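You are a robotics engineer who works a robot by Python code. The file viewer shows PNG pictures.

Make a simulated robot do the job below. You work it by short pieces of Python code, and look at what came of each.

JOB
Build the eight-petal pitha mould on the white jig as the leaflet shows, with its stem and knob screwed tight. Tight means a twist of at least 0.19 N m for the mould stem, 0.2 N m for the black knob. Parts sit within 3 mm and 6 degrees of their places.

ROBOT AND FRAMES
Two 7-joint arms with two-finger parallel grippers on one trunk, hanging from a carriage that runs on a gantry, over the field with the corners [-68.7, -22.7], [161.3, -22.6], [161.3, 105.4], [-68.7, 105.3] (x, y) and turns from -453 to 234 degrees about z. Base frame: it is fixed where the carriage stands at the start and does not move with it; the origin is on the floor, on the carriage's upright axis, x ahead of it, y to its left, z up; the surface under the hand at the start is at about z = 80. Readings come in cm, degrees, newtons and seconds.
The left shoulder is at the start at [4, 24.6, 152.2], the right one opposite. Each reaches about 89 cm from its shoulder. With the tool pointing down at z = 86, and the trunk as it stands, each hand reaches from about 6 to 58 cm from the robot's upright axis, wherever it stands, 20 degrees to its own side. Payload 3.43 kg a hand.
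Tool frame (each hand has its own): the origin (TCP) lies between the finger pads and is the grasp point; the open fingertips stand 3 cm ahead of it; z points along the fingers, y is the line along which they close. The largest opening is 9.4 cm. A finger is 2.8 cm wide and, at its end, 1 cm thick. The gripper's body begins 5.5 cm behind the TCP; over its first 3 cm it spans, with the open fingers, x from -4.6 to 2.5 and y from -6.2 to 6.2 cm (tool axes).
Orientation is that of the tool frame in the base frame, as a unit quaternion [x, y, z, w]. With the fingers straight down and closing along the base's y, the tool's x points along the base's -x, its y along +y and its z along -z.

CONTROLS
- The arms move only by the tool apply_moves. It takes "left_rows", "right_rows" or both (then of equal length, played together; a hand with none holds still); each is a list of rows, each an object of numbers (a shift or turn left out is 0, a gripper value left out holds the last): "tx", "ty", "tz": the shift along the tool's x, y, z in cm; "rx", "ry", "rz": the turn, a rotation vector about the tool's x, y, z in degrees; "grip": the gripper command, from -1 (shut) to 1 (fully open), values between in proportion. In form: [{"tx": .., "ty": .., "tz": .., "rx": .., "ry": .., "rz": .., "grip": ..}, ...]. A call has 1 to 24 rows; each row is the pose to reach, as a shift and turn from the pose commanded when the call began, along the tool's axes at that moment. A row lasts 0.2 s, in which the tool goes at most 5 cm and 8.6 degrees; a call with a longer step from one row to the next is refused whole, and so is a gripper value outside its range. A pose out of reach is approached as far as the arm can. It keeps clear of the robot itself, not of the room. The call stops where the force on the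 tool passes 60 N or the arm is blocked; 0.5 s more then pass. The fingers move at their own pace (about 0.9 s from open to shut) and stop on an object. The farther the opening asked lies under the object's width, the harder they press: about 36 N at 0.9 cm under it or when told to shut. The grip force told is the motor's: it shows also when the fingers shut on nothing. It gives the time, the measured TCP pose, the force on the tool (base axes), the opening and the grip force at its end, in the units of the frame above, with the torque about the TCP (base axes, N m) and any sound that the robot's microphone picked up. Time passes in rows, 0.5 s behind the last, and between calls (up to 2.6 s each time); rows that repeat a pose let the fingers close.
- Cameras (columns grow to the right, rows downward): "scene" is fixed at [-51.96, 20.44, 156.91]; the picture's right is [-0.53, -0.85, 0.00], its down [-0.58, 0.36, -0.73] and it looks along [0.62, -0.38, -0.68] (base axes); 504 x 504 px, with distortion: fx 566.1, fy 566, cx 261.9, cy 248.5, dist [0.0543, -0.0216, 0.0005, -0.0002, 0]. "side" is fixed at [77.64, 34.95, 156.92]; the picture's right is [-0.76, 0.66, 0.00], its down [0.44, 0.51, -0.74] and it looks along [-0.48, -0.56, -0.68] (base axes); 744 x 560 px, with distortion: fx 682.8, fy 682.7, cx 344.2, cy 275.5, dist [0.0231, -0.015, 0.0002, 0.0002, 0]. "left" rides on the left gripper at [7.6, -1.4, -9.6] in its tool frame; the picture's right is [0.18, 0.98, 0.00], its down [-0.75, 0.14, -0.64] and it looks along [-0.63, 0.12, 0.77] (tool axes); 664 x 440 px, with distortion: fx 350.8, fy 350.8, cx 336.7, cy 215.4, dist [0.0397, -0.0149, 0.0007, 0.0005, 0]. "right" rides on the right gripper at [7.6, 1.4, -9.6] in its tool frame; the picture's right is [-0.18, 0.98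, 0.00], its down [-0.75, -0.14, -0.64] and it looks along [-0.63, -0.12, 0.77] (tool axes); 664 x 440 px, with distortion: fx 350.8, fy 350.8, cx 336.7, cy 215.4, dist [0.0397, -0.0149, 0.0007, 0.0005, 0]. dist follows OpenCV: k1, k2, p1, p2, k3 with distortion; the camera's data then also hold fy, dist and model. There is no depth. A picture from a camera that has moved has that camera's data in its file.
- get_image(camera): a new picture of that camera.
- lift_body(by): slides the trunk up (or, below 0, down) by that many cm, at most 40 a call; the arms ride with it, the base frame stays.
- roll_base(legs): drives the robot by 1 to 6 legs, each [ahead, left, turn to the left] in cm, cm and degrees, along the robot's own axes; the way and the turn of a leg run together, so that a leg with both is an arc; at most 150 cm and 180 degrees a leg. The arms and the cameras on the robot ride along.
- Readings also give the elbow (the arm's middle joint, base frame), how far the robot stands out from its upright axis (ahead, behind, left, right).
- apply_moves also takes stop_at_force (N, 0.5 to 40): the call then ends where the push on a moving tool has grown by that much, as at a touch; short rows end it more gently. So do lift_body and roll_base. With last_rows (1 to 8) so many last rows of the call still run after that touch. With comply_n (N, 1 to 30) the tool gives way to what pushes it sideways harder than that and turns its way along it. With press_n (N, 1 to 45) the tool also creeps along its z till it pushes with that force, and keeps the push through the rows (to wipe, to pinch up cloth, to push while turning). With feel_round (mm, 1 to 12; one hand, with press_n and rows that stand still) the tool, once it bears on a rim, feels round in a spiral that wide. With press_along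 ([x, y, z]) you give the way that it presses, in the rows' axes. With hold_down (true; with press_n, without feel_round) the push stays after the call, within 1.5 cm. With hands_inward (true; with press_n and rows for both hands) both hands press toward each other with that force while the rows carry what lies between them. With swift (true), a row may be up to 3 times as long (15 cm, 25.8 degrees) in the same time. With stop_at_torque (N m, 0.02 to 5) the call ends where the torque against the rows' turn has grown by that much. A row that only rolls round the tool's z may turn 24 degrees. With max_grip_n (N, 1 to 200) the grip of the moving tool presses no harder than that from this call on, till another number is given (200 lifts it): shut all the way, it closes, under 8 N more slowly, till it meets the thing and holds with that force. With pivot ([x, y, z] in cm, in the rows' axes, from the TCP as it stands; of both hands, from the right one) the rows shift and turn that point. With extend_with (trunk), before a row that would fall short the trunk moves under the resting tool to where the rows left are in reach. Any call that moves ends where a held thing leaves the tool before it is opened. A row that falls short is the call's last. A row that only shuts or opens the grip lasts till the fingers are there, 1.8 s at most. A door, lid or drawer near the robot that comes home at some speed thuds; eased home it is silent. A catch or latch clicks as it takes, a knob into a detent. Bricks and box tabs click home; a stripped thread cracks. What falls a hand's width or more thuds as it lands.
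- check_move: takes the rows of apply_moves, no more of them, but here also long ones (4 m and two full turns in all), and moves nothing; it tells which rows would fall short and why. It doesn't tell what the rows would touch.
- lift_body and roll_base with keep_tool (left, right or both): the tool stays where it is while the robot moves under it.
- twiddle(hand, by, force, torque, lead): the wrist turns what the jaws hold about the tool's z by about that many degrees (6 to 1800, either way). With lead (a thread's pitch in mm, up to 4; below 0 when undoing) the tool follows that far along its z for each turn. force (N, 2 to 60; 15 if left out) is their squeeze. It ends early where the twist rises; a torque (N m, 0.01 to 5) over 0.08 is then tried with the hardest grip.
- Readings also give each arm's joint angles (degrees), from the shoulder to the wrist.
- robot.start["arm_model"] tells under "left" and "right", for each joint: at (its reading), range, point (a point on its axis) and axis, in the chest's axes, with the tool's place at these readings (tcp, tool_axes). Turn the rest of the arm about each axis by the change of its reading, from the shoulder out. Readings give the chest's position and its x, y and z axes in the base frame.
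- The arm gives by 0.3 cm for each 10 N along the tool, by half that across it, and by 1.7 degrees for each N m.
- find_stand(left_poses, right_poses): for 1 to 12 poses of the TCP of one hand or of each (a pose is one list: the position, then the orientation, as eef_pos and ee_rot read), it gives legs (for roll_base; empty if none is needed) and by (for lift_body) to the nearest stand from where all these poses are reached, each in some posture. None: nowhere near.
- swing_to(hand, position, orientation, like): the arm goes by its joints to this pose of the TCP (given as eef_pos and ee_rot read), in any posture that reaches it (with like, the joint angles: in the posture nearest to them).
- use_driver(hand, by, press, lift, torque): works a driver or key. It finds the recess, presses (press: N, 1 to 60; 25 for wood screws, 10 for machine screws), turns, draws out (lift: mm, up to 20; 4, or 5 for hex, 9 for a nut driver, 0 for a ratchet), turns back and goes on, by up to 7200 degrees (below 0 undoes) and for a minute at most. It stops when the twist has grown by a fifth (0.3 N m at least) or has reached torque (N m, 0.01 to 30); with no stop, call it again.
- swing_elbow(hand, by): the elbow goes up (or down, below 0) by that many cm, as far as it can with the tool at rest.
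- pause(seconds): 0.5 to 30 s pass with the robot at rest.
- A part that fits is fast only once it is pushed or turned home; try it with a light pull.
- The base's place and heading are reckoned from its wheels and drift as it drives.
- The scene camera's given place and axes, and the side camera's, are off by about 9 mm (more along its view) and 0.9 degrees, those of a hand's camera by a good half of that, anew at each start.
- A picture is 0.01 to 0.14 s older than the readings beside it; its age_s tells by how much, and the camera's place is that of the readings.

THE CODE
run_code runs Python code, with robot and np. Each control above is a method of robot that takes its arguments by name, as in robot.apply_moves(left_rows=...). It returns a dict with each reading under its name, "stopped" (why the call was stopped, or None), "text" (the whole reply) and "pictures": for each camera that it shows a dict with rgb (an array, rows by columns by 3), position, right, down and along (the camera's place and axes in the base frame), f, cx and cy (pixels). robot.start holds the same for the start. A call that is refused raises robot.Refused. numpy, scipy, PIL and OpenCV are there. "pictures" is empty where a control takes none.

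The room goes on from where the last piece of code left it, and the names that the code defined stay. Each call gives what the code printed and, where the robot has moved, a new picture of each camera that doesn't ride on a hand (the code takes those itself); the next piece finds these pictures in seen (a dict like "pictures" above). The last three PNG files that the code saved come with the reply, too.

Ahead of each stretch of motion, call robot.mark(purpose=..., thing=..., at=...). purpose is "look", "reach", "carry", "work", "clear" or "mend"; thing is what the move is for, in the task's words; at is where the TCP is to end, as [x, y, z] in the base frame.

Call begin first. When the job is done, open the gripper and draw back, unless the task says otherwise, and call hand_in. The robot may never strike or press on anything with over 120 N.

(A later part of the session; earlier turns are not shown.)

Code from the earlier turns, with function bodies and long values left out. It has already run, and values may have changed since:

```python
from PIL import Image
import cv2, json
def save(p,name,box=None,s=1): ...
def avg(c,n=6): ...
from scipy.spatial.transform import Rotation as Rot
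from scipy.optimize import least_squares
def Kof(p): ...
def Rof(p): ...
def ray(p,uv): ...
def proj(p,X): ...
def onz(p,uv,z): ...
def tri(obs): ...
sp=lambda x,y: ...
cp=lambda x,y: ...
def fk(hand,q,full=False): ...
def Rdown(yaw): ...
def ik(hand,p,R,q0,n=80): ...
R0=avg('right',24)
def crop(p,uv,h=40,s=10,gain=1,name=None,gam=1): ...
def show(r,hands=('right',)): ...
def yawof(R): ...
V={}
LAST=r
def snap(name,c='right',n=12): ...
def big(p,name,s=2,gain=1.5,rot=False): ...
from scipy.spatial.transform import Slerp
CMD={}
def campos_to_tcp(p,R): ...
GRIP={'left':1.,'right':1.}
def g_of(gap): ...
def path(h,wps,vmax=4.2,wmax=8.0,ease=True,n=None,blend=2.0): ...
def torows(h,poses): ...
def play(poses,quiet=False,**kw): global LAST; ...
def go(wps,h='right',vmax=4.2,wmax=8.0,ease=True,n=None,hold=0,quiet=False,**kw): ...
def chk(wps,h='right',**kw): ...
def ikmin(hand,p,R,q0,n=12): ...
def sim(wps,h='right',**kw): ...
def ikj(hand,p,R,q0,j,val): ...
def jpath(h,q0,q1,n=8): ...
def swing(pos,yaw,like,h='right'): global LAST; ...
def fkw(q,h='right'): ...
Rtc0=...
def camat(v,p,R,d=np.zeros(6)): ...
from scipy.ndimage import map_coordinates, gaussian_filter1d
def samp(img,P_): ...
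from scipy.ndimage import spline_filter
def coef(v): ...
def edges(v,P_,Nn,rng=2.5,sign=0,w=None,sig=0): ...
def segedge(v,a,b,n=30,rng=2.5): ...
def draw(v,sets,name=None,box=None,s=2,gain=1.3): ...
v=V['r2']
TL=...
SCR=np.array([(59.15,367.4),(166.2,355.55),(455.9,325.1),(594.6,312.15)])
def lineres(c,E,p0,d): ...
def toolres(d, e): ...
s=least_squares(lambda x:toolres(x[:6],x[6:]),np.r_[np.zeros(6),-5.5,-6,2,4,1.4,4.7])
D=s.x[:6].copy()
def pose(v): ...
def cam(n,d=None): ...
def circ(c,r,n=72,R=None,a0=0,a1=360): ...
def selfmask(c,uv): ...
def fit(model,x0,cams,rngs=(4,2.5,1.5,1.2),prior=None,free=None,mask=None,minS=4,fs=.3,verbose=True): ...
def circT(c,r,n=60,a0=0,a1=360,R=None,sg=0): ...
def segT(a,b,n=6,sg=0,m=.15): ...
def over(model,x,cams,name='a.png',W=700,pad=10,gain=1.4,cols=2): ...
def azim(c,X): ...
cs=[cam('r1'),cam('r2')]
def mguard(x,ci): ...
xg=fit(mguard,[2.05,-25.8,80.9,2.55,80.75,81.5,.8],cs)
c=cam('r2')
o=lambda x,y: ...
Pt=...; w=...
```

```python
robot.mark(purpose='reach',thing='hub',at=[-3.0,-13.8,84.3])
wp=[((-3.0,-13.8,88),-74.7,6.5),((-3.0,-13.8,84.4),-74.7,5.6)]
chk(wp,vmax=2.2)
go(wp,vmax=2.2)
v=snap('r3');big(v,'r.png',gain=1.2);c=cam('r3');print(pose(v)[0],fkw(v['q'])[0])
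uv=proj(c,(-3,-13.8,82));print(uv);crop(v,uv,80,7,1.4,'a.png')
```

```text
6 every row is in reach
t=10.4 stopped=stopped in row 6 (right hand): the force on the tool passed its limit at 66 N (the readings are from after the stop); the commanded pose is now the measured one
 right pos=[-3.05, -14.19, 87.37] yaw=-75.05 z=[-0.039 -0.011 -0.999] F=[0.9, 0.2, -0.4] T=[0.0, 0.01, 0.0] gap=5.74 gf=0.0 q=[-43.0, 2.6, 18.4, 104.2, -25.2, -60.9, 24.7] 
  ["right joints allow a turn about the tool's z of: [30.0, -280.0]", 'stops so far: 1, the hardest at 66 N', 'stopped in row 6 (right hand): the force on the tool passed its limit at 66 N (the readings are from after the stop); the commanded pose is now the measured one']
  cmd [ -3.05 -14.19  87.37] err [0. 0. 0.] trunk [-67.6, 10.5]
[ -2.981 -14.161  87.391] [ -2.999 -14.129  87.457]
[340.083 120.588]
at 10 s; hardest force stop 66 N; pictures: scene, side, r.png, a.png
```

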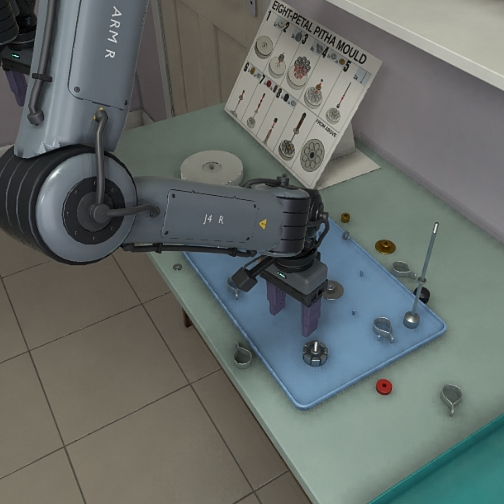

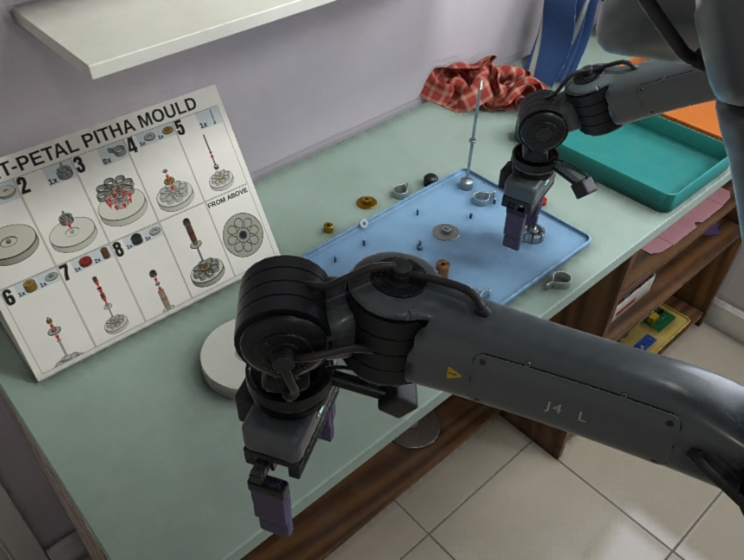

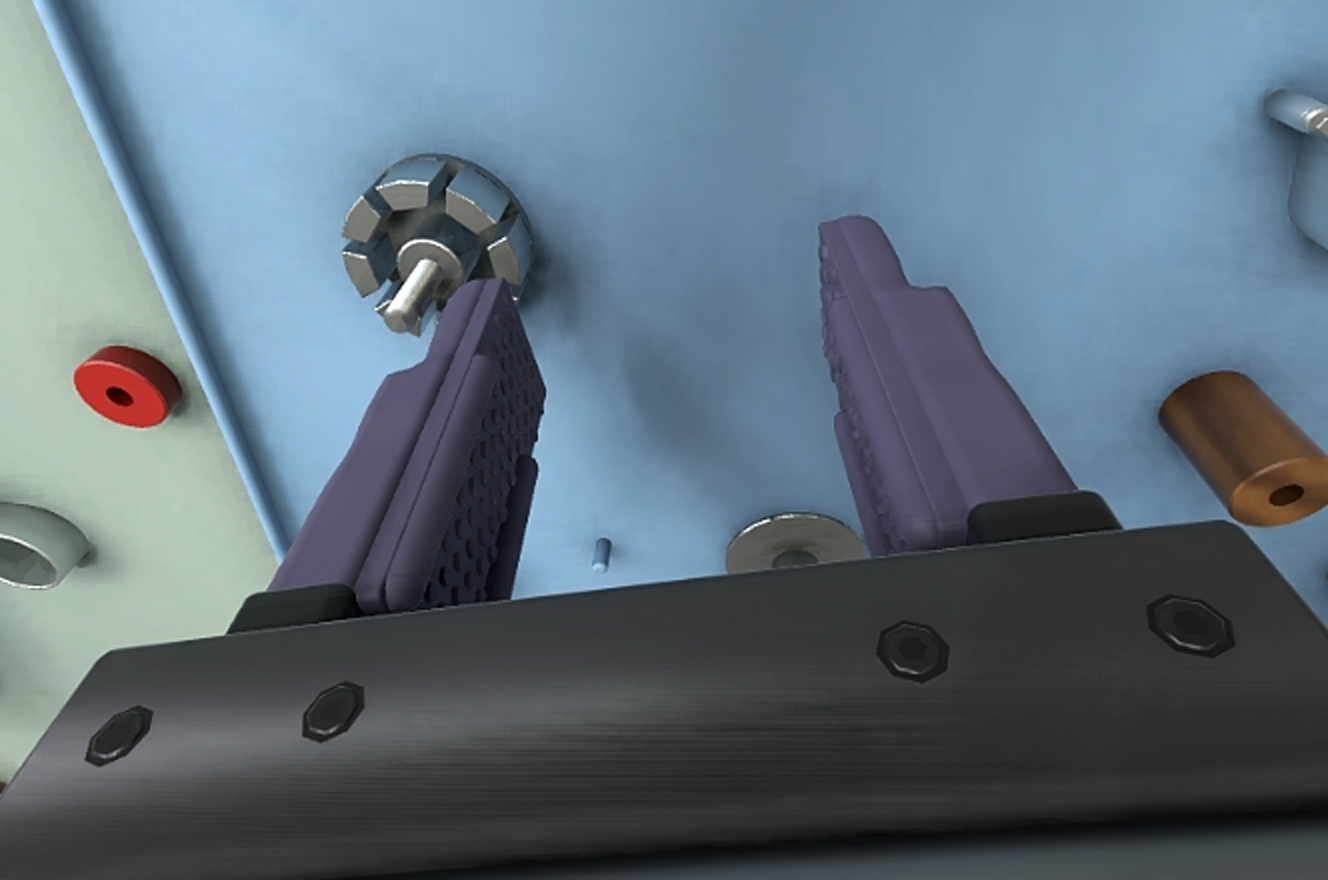

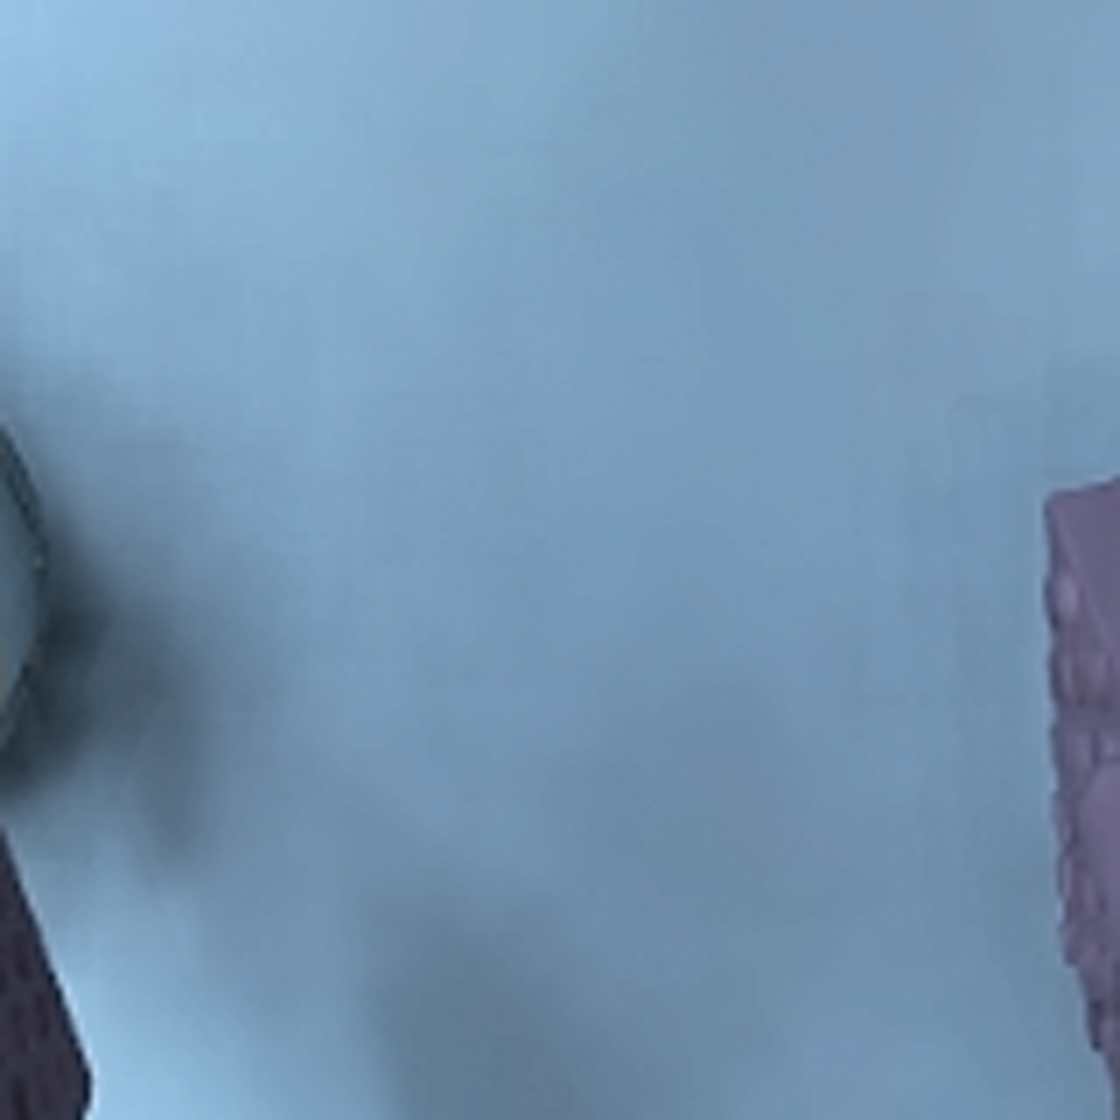

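```python
print(LAST['text'])
q=np.array([-48.2,-2.0,26.6,113.5,-41.7,-61.8,27.6])
for p,y in [((-3.5,-12.6,90),-72),((-3,-13.8,88),-74.7),((-3,-13.8,87.4),-74.7),((-3,-13.8,84.4),-74.7)]:
    q=ikmin('right',np.array(p),Rdown(y),q);print(q)
def hubmodel(x,c,full=True):
    # x: cx,cy,ztop,phi(slot azimuth),R,r_in,halfslot
    cx,cy,z,ph,Ro,ri,hs=x[:7];o=[]
    for k in range(8):
        a0=ph+45*k;a1=a0+45
        def pt(a,r,s):
            a=np.radians(a);u=np.array([np.cos(a),np.sin(a),0]);n=np.array([-u[1],u[0],0]);return np.array([cx,cy,z])+u*np.sqrt(r*r-hs*hs)+n*s*hs
        da=np.degrees(np.arcsin(hs/Ro))
        o.append(circT((cx,cy,z),Ro,6,a0+da+4,a1-da-4))
        o.append(segT(pt(a0,ri,1),pt(a0,Ro,1),3,m=.3));o.append(segT(pt(a1,ri,-1),pt(a1,Ro,-1),3,m=.3))
        o.append(segT(pt(a0,ri,1),pt(a1,ri,-1),4,m=.25))
    return o
cs=[cam('r2')]
mh=lambda x,ci:hubmodel(x,cs[ci])
xh=fit(mh,[-2.99,-13.8,82,37.8,1.99,1.4,.2],cs,rngs=(1.5,1.2,1),free=[0,1,3,4,5,6]);a=over(mh,xh,cs,None)
cs=[cam('r3')];print(onz(cs[0],(214.5,132),82.0))
b=crop(V['r3'],(218,122),58,6,1.3);bb=np.zeros_like(a);bb[:696,:696]=b
save(np.hstack([a,bb]),'a.png')
```

```text
clock: 10.4
left_eef_pos: [58.07, 4.92, 102.07]
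left_ee_rot: [0.504, 0.864, 0.0, 0.0]
left_contact_force: [0.0, -0.4, -0.1]
left_wrist_torque: [0.03, -0.01, -0.03]
left_finger_gap: 9.39
left_gripper_force: 0.0
left_joint angles: [-29.8, 6.0, -5.5, 124.5, 29.7, -94.9, -21.8]
left_elbow: [41.54, 36.01, 121.31]
right_eef_pos: [-3.05, -14.19, 87.37]
right_ee_rot: [0.609, 0.793, -0.016, -0.012]
right_contact_force: [0.9, 0.2, -0.4]
right_wrist_torque: [0.0, 0.01, 0.0]
right_finger_gap: 5.74
right_gripper_force: 0.0
right_joint angles: [-43.0, 2.6, 18.4, 104.2, -25.2, -60.9, 24.7]
right_elbow: [-10.07, 15.41, 125.46]
right joints allow a turn about the tool's z of: [30.0, -280.0]
trunk travel left (down, up): [-67.6, 10.5]
robot x, y, heading: [22.01, 13.92, -60.6]
stands out: [30.4, 24.5, 33.4, 40.5]
chest position: [21.98, 13.73, 152.21]
chest axes: [[0.4904, -0.8715, 0.0003], [0.8715, 0.4904, 0.0], [-0.0001, 0.0003, 1.0]]
stops so far: 1, the hardest at 66 N
stopped in row 6 (right hand): the force on the tool passed its limit at 66 N (the readings are from after the stop); the commanded pose is now the measured one
[-45.658  -0.691  24.296 109.296 -36.485 -61.177  26.436]
[-42.663   0.242  22.64  104.797 -32.392 -60.497  26.161]
[-42.388   0.762  21.9   103.582 -31.157 -59.751  25.668]
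[-40.495   2.919  18.677  97.218 -25.957 -56.009  23.497]
fit [ -3.02  -13.79   82.     37.816   1.993   1.429   0.172] n 111 med 0.124
[ -8.59  -14.923  82.   ]
at 10 s; pictures: a.png
```

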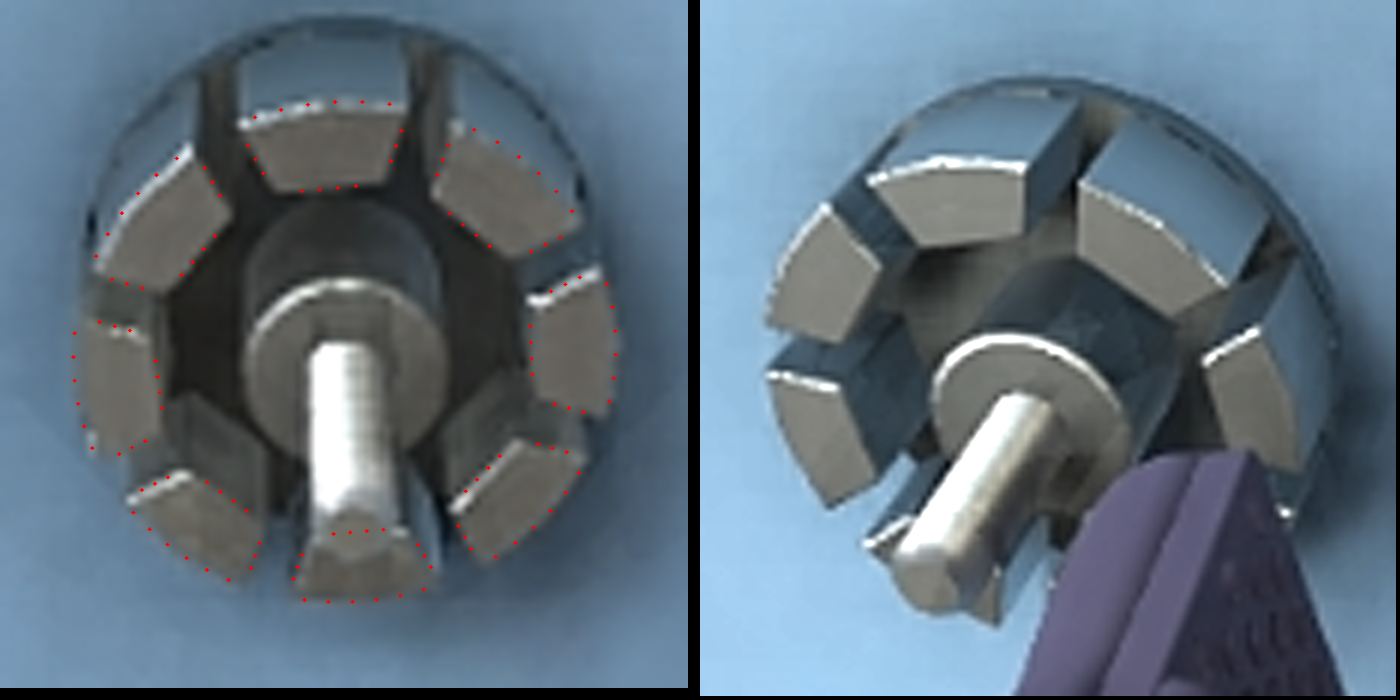

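```python
def fingmask(c,uv,gap=None,m=3):
    """True where uv is not behind a finger"""
    g=(c['gap'] if gap is None else gap)/2;ct=camat(c,np.zeros(3),np.eye(3),D);ok=np.ones(len(uv),bool)
    for s in(1,-1):
        for (z0,z1,t,w) in[(-5,3,1.0,1.38),(-5,.6,1.7,1.55)]:
            B=np.array([(x,s*y,z) for x in(-w,w) for y in(g,g+t) for z in(z0,z1)])
            hull=cv2.convexHull(proj(ct,B).astype(np.float32))
            ok&=np.array([cv2.pointPolygonTest(hull,(float(a),float(b)),True)<-m for a,b in uv])
    return ok
cs=[cam('r3')]
Pt=np.array([onz(cs[0],(160+(x-700+.5)/6-.5,64+(y+.5)/6-.5),82) for x,y in[(868,182),(1028,170),(1080,182),(1230,290),(1258,330),(828,205),(765,320),(768,375),(830,508)]])
ang=np.degrees(np.arctan2(Pt[:,1]+14.92,Pt[:,0]+8.59))%45;print(ang)
ph=np.degrees(np.angle(np.exp(8j*np.radians(ang)).sum()))/8
fm=lambda ci,uv:fingmask(cs[ci],uv)
xh=fit(mh,[-8.59,-14.92,82,ph,1.99,1.43,.18],cs,rngs=(3,2,1.5,1),free=[0,1,3,4,5,6],mask=fm);over(mh,xh,cs)
cand=[xh[3]+22.5+45*k-90 for k in range(-2,3)];yw=min(cand,key=lambda a:abs(a+85));print(cand,yw)
CMD['right']=[np.array(LAST['right_eef_pos']),Rot.from_quat(LAST['right_ee_rot']).as_matrix()];GRIP['right']=g_of(5.74)
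wp=[((-3.5,-14.2,89.3),-76,6.2),((xh[0],xh[1],89.3),yw,6.6),((xh[0],xh[1],88.3),yw,6.6)]
chk(wp,vmax=2.2)
```

```text
[27.736 36.931 26.241 35.051 25.064 39.132 28.912 42.485 31.126]
code22:13: RuntimeWarning: invalid value encountered in arcsin
  da=np.degrees(np.arcsin(hs/Ro))
code22:12: RuntimeWarning: invalid value encountered in sqrt
  a=np.radians(a);u=np.array([np.cos(a),np.sin(a),0]);n=np.array([-u[1],u[0],0]);return np.array([cx,cy,z])+u*np.sqrt(r*r-hs*hs)+n*s*hs
fit [ -8.549 -15.005  82.    -11.327   1.937   1.443   0.182] n 85 med 0.232
[np.float64(-168.82732960524987), np.float64(-123.82732960524987), np.float64(-78.82732960524987), np.float64(-33.82732960524987), np.float64(11.172670394750128)] -78.82732960524987
6 every row is in reach
at 10 s; pictures: scene, side, a.png
```

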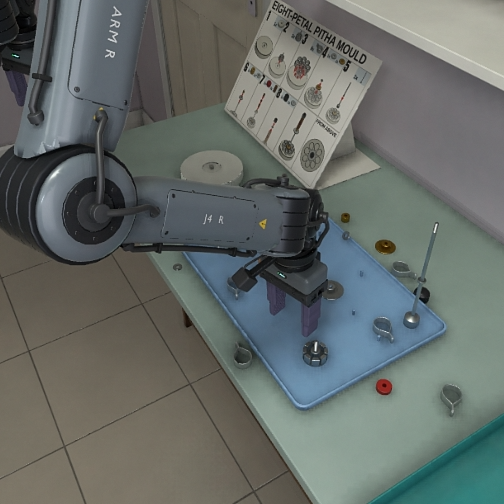

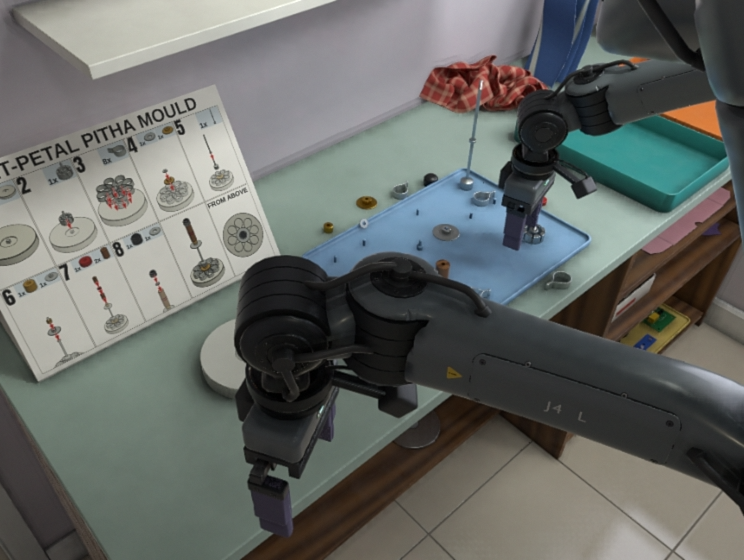

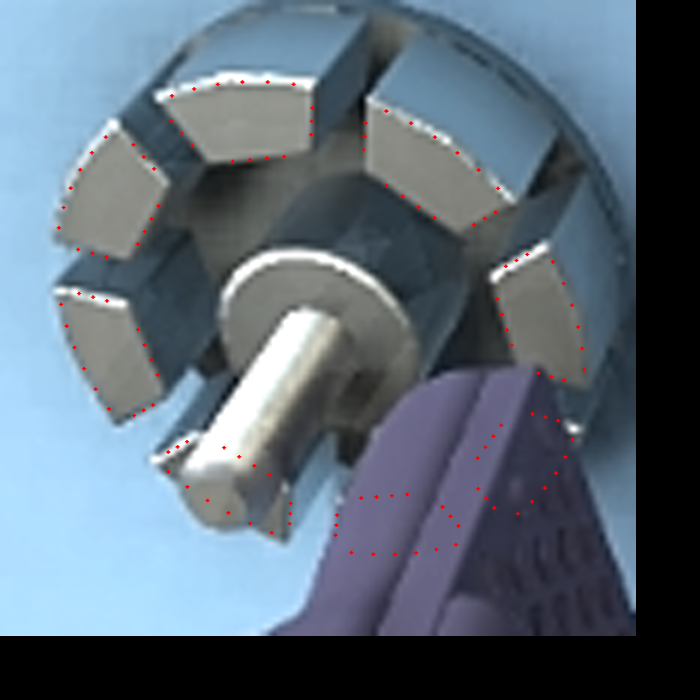

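```python
robot.mark(purpose='mend',thing='hub',at=[float(xh[0]),float(xh[1]),88.3])
go(wp,vmax=2.0)
v=snap('r4');big(v,'r.png',gain=1.2);print(pose(v)[0],fkw(v['q'])[0])
cs=[cam('r4')]
x4=fit(mh,xh,cs,rngs=(4,3,2,1.5,1),free=[0,1,3,4,5,6],mask=fm);over(mh,x4,cs,W=1000)
```

```text
t=12.3 stopped=None
 right pos=[-8.41, -14.88, 88.33] yaw=-78.55 z=[ 0.01 -0.   -1.  ] F=[0.5, 0.5, 0.0] T=[0.01, -0.03, 0.05] gap=6.89 gf=0.1 q=[-39.8, -1.1, 35.3, 101.3, -44.9, -58.6, 29.2] 
  ["right joints allow a turn about the tool's z of: [30.0, -270.0]", 'stops so far: 1, the hardest at 66 N']
  cmd [ -8.549 -15.005  88.3  ] err [0.139 0.125 0.03 ] trunk [-67.6, 10.5]
[ -8.501 -14.883  88.32 ] [ -8.48  -14.921  88.339]
fit [ -8.576 -15.007  82.    -11.617   1.987   1.431   0.172] n 117 med 0.165
at 12 s; pictures: scene, side, r.png, a.png
```

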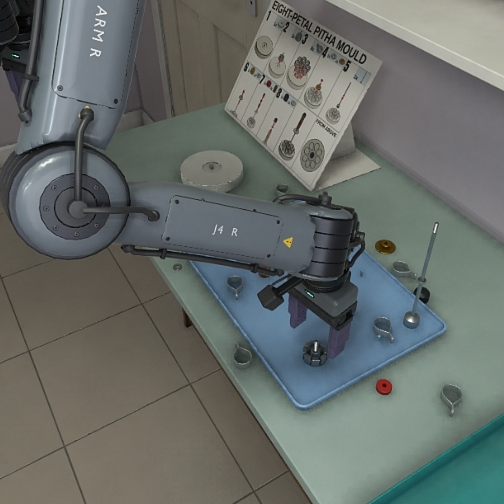

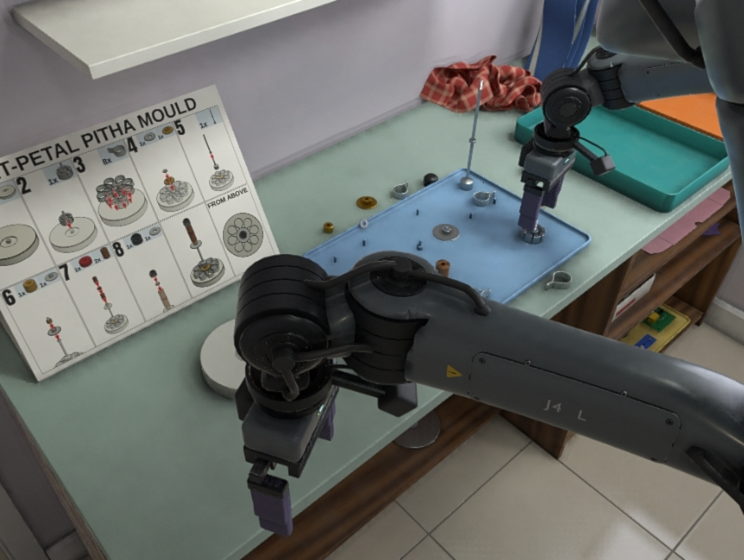

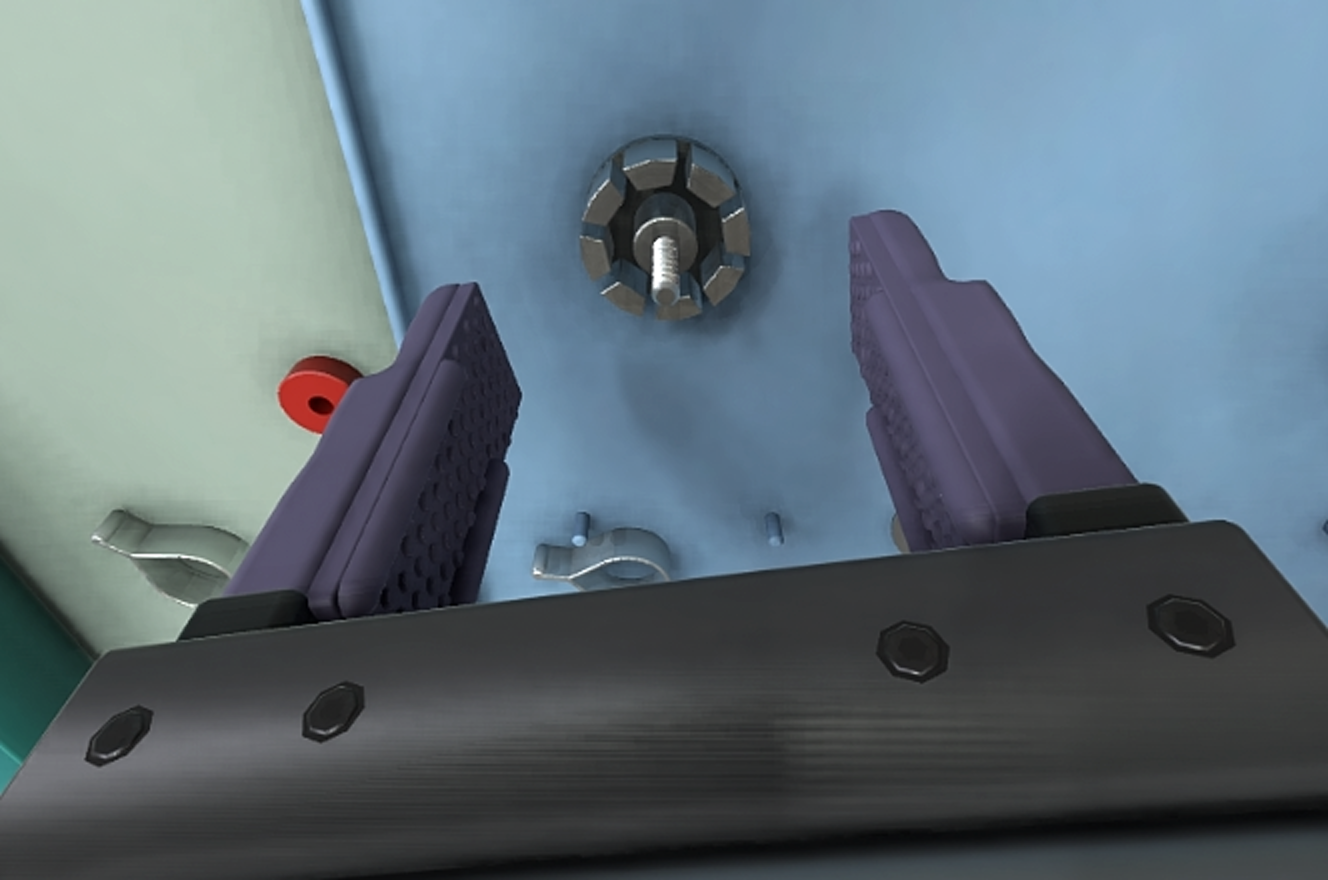

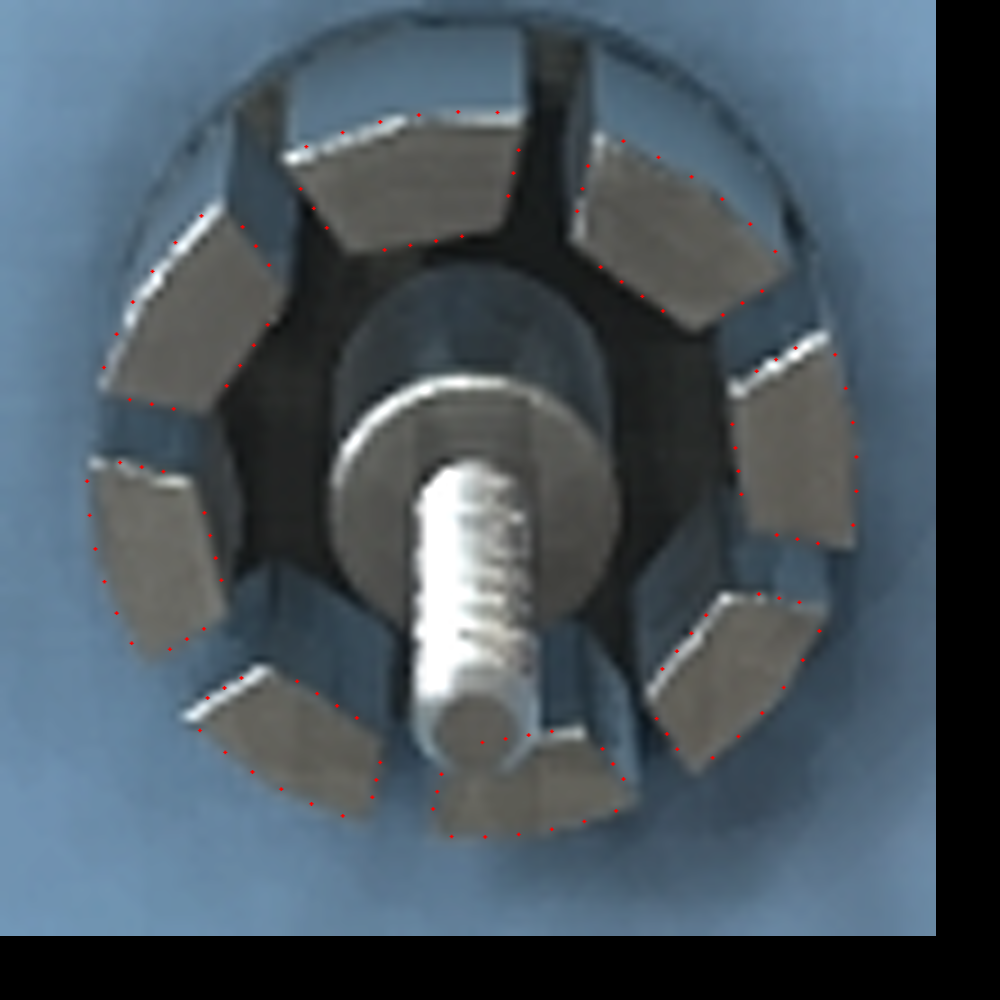

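```python
def curpose(h='right'):
    r=LAST;pf,Rf=fkw(r[h+'_joint angles'],h);pf=pf+np.array([0,0,10.6-r['trunk travel left (down, up)'][1]])*0
    Rq=Rot.from_quat(r[h+'_ee_rot']).as_matrix()
    return (pf+np.array(r[h+'_eef_pos']))/2,Rot.from_matrix([Rq,Rq,Rf]).mean().as_matrix()
def sync(h='right',v=None):
    p,R=pose(V[v]) if v else curpose(h); CMD[h]=[p.copy(),R.copy()]
_path0=path
def path(h,wps,vmax=4.2,wmax=8.0,ease=True,n=None):
    """as before, but the grip steps to a leg's value at that leg's start"""
    p0,R0_=CMD[h]; ps=[p0];Rs=[R0_];gs=[GRIP[h]]
    for w in wps:
        ps.append(np.array(w[0],float));Rs.append(Rs[-1] if len(w)<2 or w[1] is None else (Rdown(w[1]) if np.isscalar(w[1]) else w[1]))
        gs.append(gs[-1] if len(w)<3 or w[2] is None else g_of(w[2]))
    ps=np.array(ps);rs=Rot.from_matrix(np.array(Rs))
    d=np.linalg.norm(np.diff(ps,axis=0),axis=1);a=np.degrees((rs[:-1].inv()*rs[1:]).magnitude())
    vm=np.broadcast_to(vmax,d.shape)
    c=np.maximum(np.maximum(d/vm,a/wmax),1e-3);s=np.r_[0,np.cumsum(c)]
    ramp=1.5 if ease else 0
    N=n or max(1,int(np.ceil(s[-1]+ramp)));t=np.arange(1,N+1)/N
    if ease and N>2:
        k=min(ramp/N,.5);f=np.where(t<k,t*t/(2*k),np.where(t>1-k,(1-k)-(1-t)**2/(2*k),t-k/2))/(1-k)
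    else:f=t
    u=np.clip(f*s[-1],0,s[-1]);P_=np.array([np.interp(u,s,ps[:,i]) for i in range(3)]).T
    R_=Slerp(s,rs)(u).as_matrix();G=np.array(gs)[np.clip(np.searchsorted(s,u-1e-9),1,len(gs)-1)]
    return [(P_[i],R_[i],G[i]) for i in range(N)]
c=cs[0]
mb=lambda x,ci:[circT((x4[0],x4[1],x[0]),x4[4],30,azim(c,x4)-60,azim(c,x4)+60)]
xb=fit(mb,[80.45],cs,rngs=(3,2,1))
sync('right','r4')
robot.mark(purpose='reach',thing='hub',at=[float(x4[0]),float(x4[1]),84.1])
go([((x4[0],x4[1],84.1),x4[3]+22.5-90,5.6)],vmax=1.0,stop_at_force=6)
v=snap('r5');big(v,'r.png',gain=1.2);print(pose(v)[0],fkw(v['q'])[0])
cs=[cam('r5')]
x5=fit(mh,x4,cs,rngs=(4,3,2,1.5,1),free=[0,1,3,4,5,6],mask=fm);over(mh,x5,cs,W=1000)
```

```text
fit [80.384] n 29 med 0.095
t=14.6 stopped=None
 right pos=[-8.54, -15.17, 84.0] yaw=-79.29 z=[ 0.004 -0.001 -1.   ] F=[-0.4, 0.3, -0.6] T=[-0.06, -0.01, -0.02] gap=5.56 gf=0.1 q=[-38.0, 1.9, 29.9, 92.6, -34.5, -53.9, 24.3] 
  ["right joints allow a turn about the tool's z of: [40.0, -280.0]", 'stops so far: 1, the hardest at 66 N']
  cmd [ -8.576 -15.007  84.1  ] err [ 0.036 -0.163 -0.1  ] trunk [-67.6, 10.5]
[ -8.526 -15.13   84.019] [ -8.506 -15.123  84.066]
fit [ -8.46  -14.964  82.    -11.583   1.979   1.428   0.166] n 120 med 0.203
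at 15 s; pictures: scene, side, r.png, a.png
```

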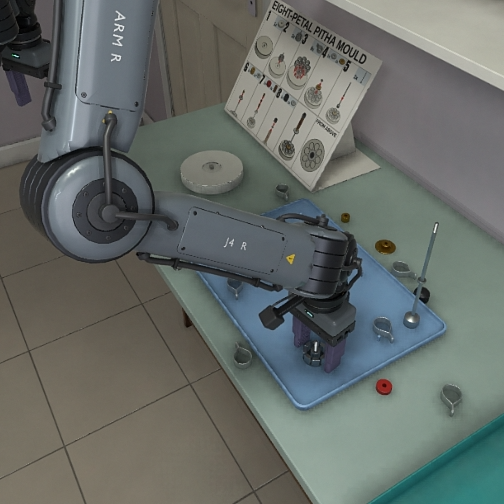

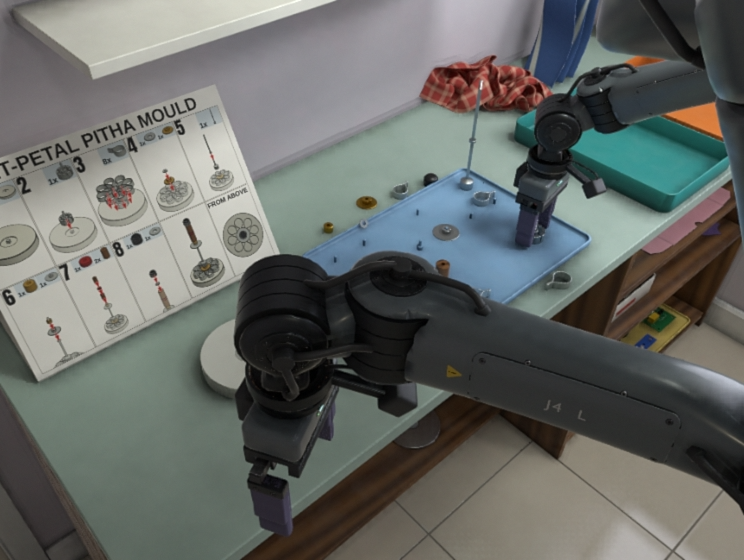

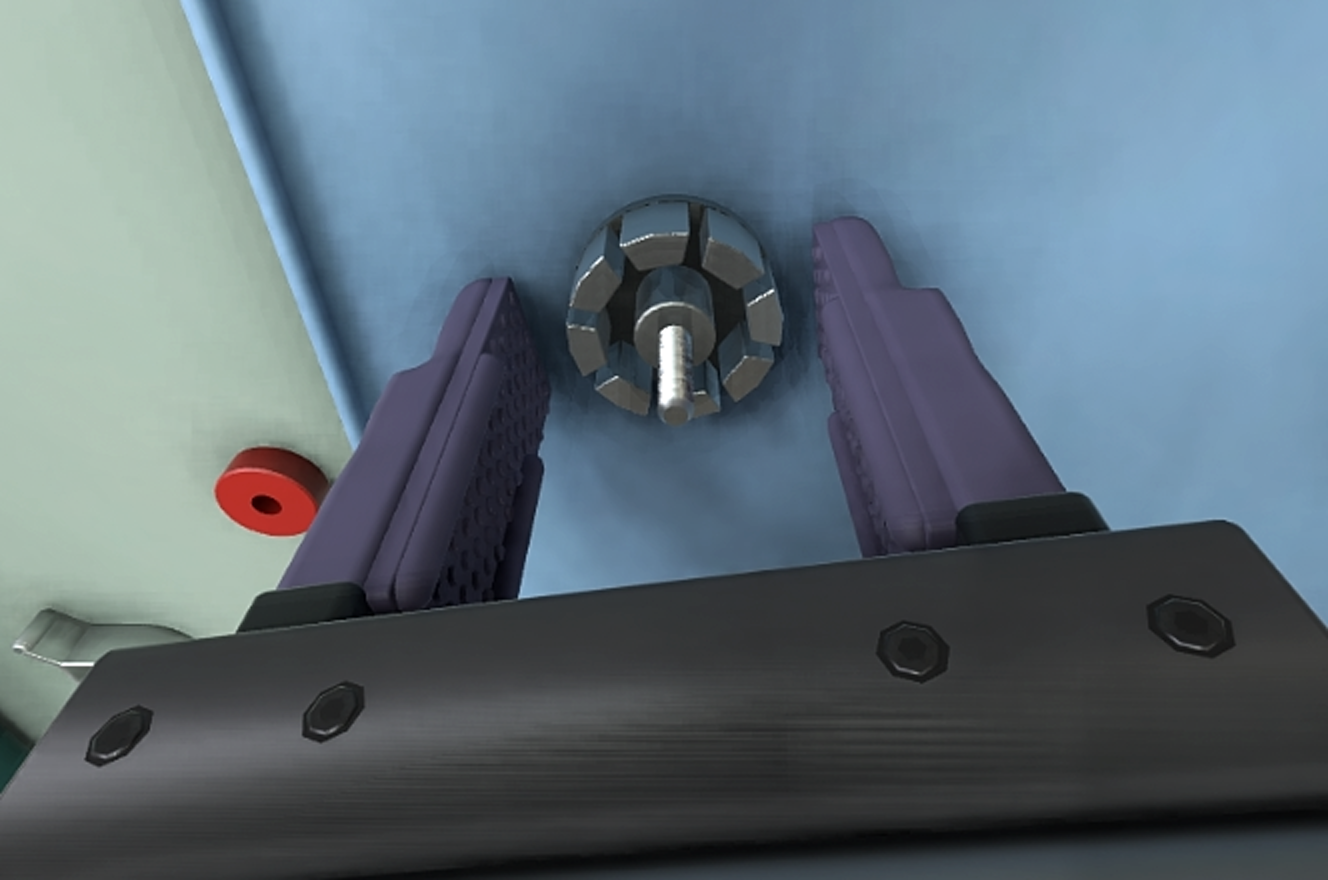

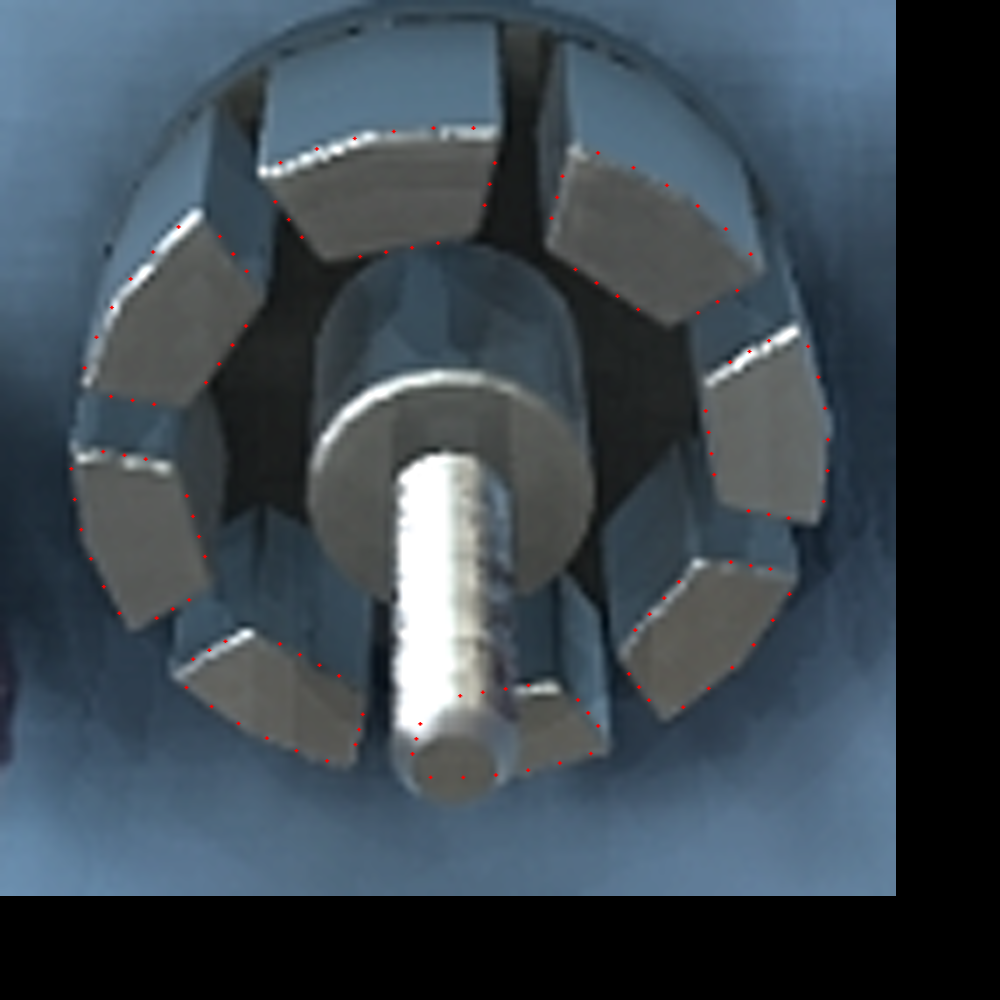

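```python
def grip(gap,h='right',rows=1,**kw):
    p,R=CMD[h];return play({h:[(p,R,g_of(gap))]*rows},**kw)
grip(0,max_grip_n=30)
v=snap('r6');cs=[cam('r6')]
x6=fit(mh,x5,cs,rngs=(4,3,2,1.5,1),free=[0,1,3,4,5,6],mask=fm)
p,R=pose(v);print('hub in tool',R.T@(x6[:3]-p),x6[3]-yawof(R))
R0['cam']='right';R0['gap']=9.4;coef(R0);c0=camat(R0,np.array([24.53,-30.53,102.4]),Rdown(0),D)
print(onz(c0,(424.5,229.5),82.0),onz(c0,(424.5,229.5),82.4))
o=lambda x,y:(399+(x+.5)/14-.5,205+(y+.5)/14-.5)
Q=np.array([onz(c0,o(*p),82.5) for p in[(312,362),(410,355),(407,428),(308,433)]]);print(Q,[np.degrees(np.arctan2(*(Q[(i+1)%4]-Q[i])[1::-1]))%90 for i in range(4)])
Qo=np.array([onz(c0,o(*p),82.) for p in[(82,385),(635,320),(400,148),(310,548)]]);print(Qo)
l1=V['l1'];a=crop(l1,(663-236,439-417),22,16,1.2);save(a,'a.png')
chk([((-8.5,-15,89),None),((44,-26,88),-80)])
```

```text
t=15.7 stopped=None
 right pos=[-8.53, -15.18, 83.99] yaw=-79.29 z=[ 0.004 -0.001 -1.   ] F=[-0.3, 0.1, -0.3] T=[-0.04, -0.01, 0.01] gap=3.89 gf=27.4 q=[-38.0, 1.9, 29.9, 92.6, -34.5, -53.9, 24.3] 
  ["right joints allow a turn about the tool's z of: [40.0, -280.0]", 'stops so far: 1, the hardest at 66 N']
  cmd [ -8.576 -15.007  84.1  ] err [ 0.046 -0.173 -0.11 ] trunk [-67.6, 10.5]
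fit [ -8.563 -14.989  82.    -11.777   1.984   1.427   0.167] n 95 med 0.203
hub in tool [ 0.151 -0.018  2.014] 67.5081726140075
[ 45.814 -24.11   82.   ] [ 45.429 -24.18   82.4  ]
[[ 45.396 -24.603  82.5  ]
 [ 45.46  -23.835  82.5  ]
 [ 46.265 -23.871  82.5  ]
 [ 46.178 -24.655  82.5  ]] [np.float64(85.21369074203726), np.float64(87.48937634845369), np.float64(83.6159210981829), np.float64(86.14025945524327)]
[[ 45.797 -26.368  82.   ]
 [ 45.882 -21.963  82.   ]
 [ 43.705 -23.787  82.   ]
 [ 48.018 -24.596  82.   ]]
16 every row is in reach
at 16 s; pictures: scene, side, a.png
```

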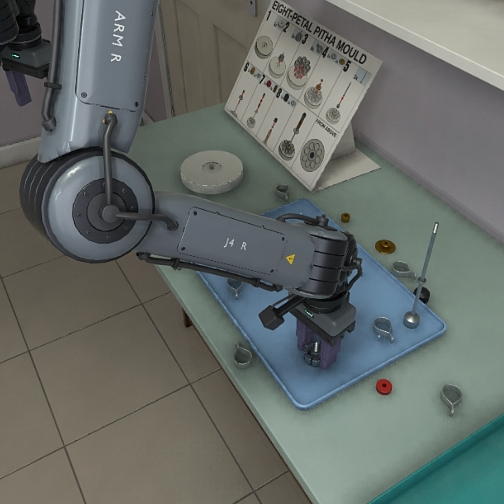

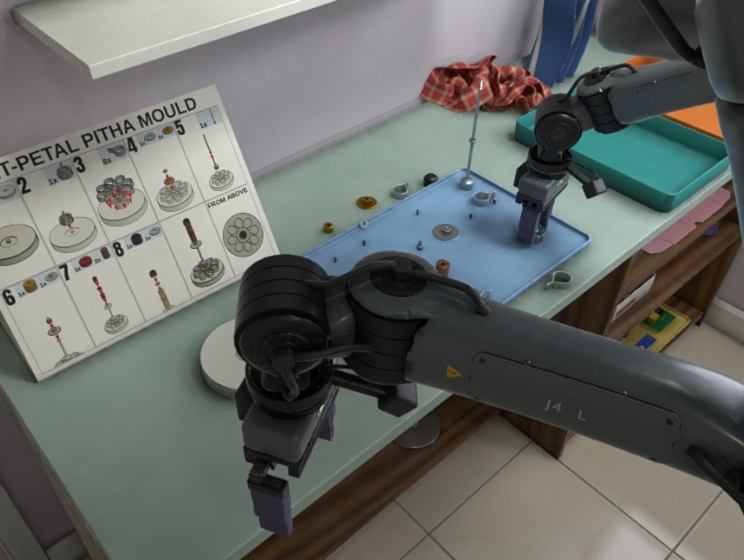

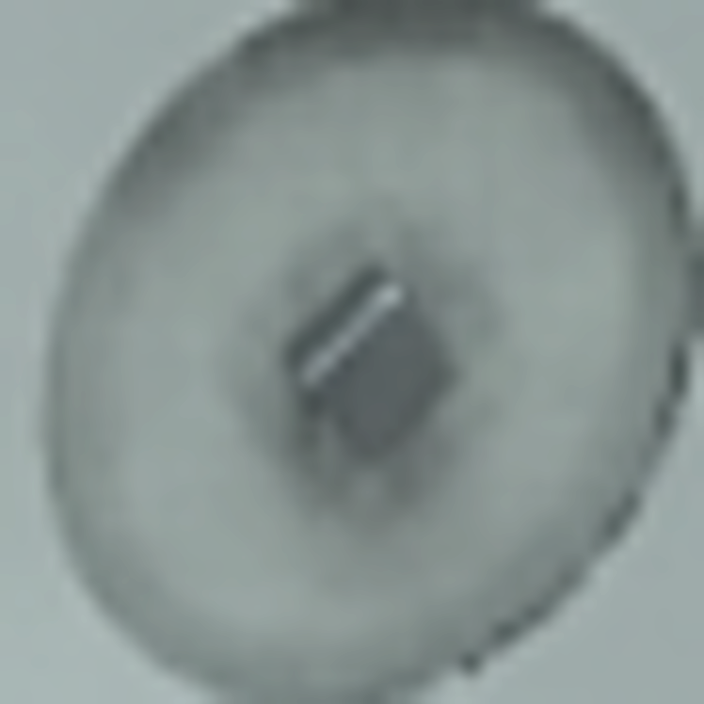

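```python
HUB_T=R.T@(x6[:3]-p)
robot.mark(purpose='carry',thing='hub',at=[45.2,-26.85,87.8])
wp=[((-8.3,-15.1,87.5),None),((-3,-17,90.5),None),((38,-25.5,90.5),-73),((45.2,-26.85,87.8),-71.9)]
chk(wp,vmax=[2.5,4,4.2,3.5])
go(wp,vmax=[2.5,4,4.2,3.5])
v=snap('r7');big(v,'r.png',gain=1.2);print(pose(v)[0],fkw(v['q'])[0])
c=cam('r7');crop(v,proj(c,(45.6,-24.2,82)),65,8,1.2,'a.png')
```

```text
17 every row is in reach
t=19.5 stopped=None
 right pos=[45.2, -26.96, 87.69] yaw=-72.27 z=[-0.     0.003 -1.   ] F=[0.3, 0.2, -1.0] T=[0.02, 0.01, 0.01] gap=3.89 gf=27.7 q=[22.6, -11.5, -28.7, 43.2, -3.6, -68.5, 45.8] 
  ["right joints allow a turn about the tool's z of: [0.0, -340.0]", 'stops so far: 1, the hardest at 66 N']
  cmd [ 45.2  -26.85  87.8 ] err [ 0.   -0.11 -0.11] trunk [-67.6, 10.5]
[ 45.228 -26.925  87.645] [ 45.271 -26.877  87.663]
at 19 s; pictures: scene, side, r.png, a.png
```

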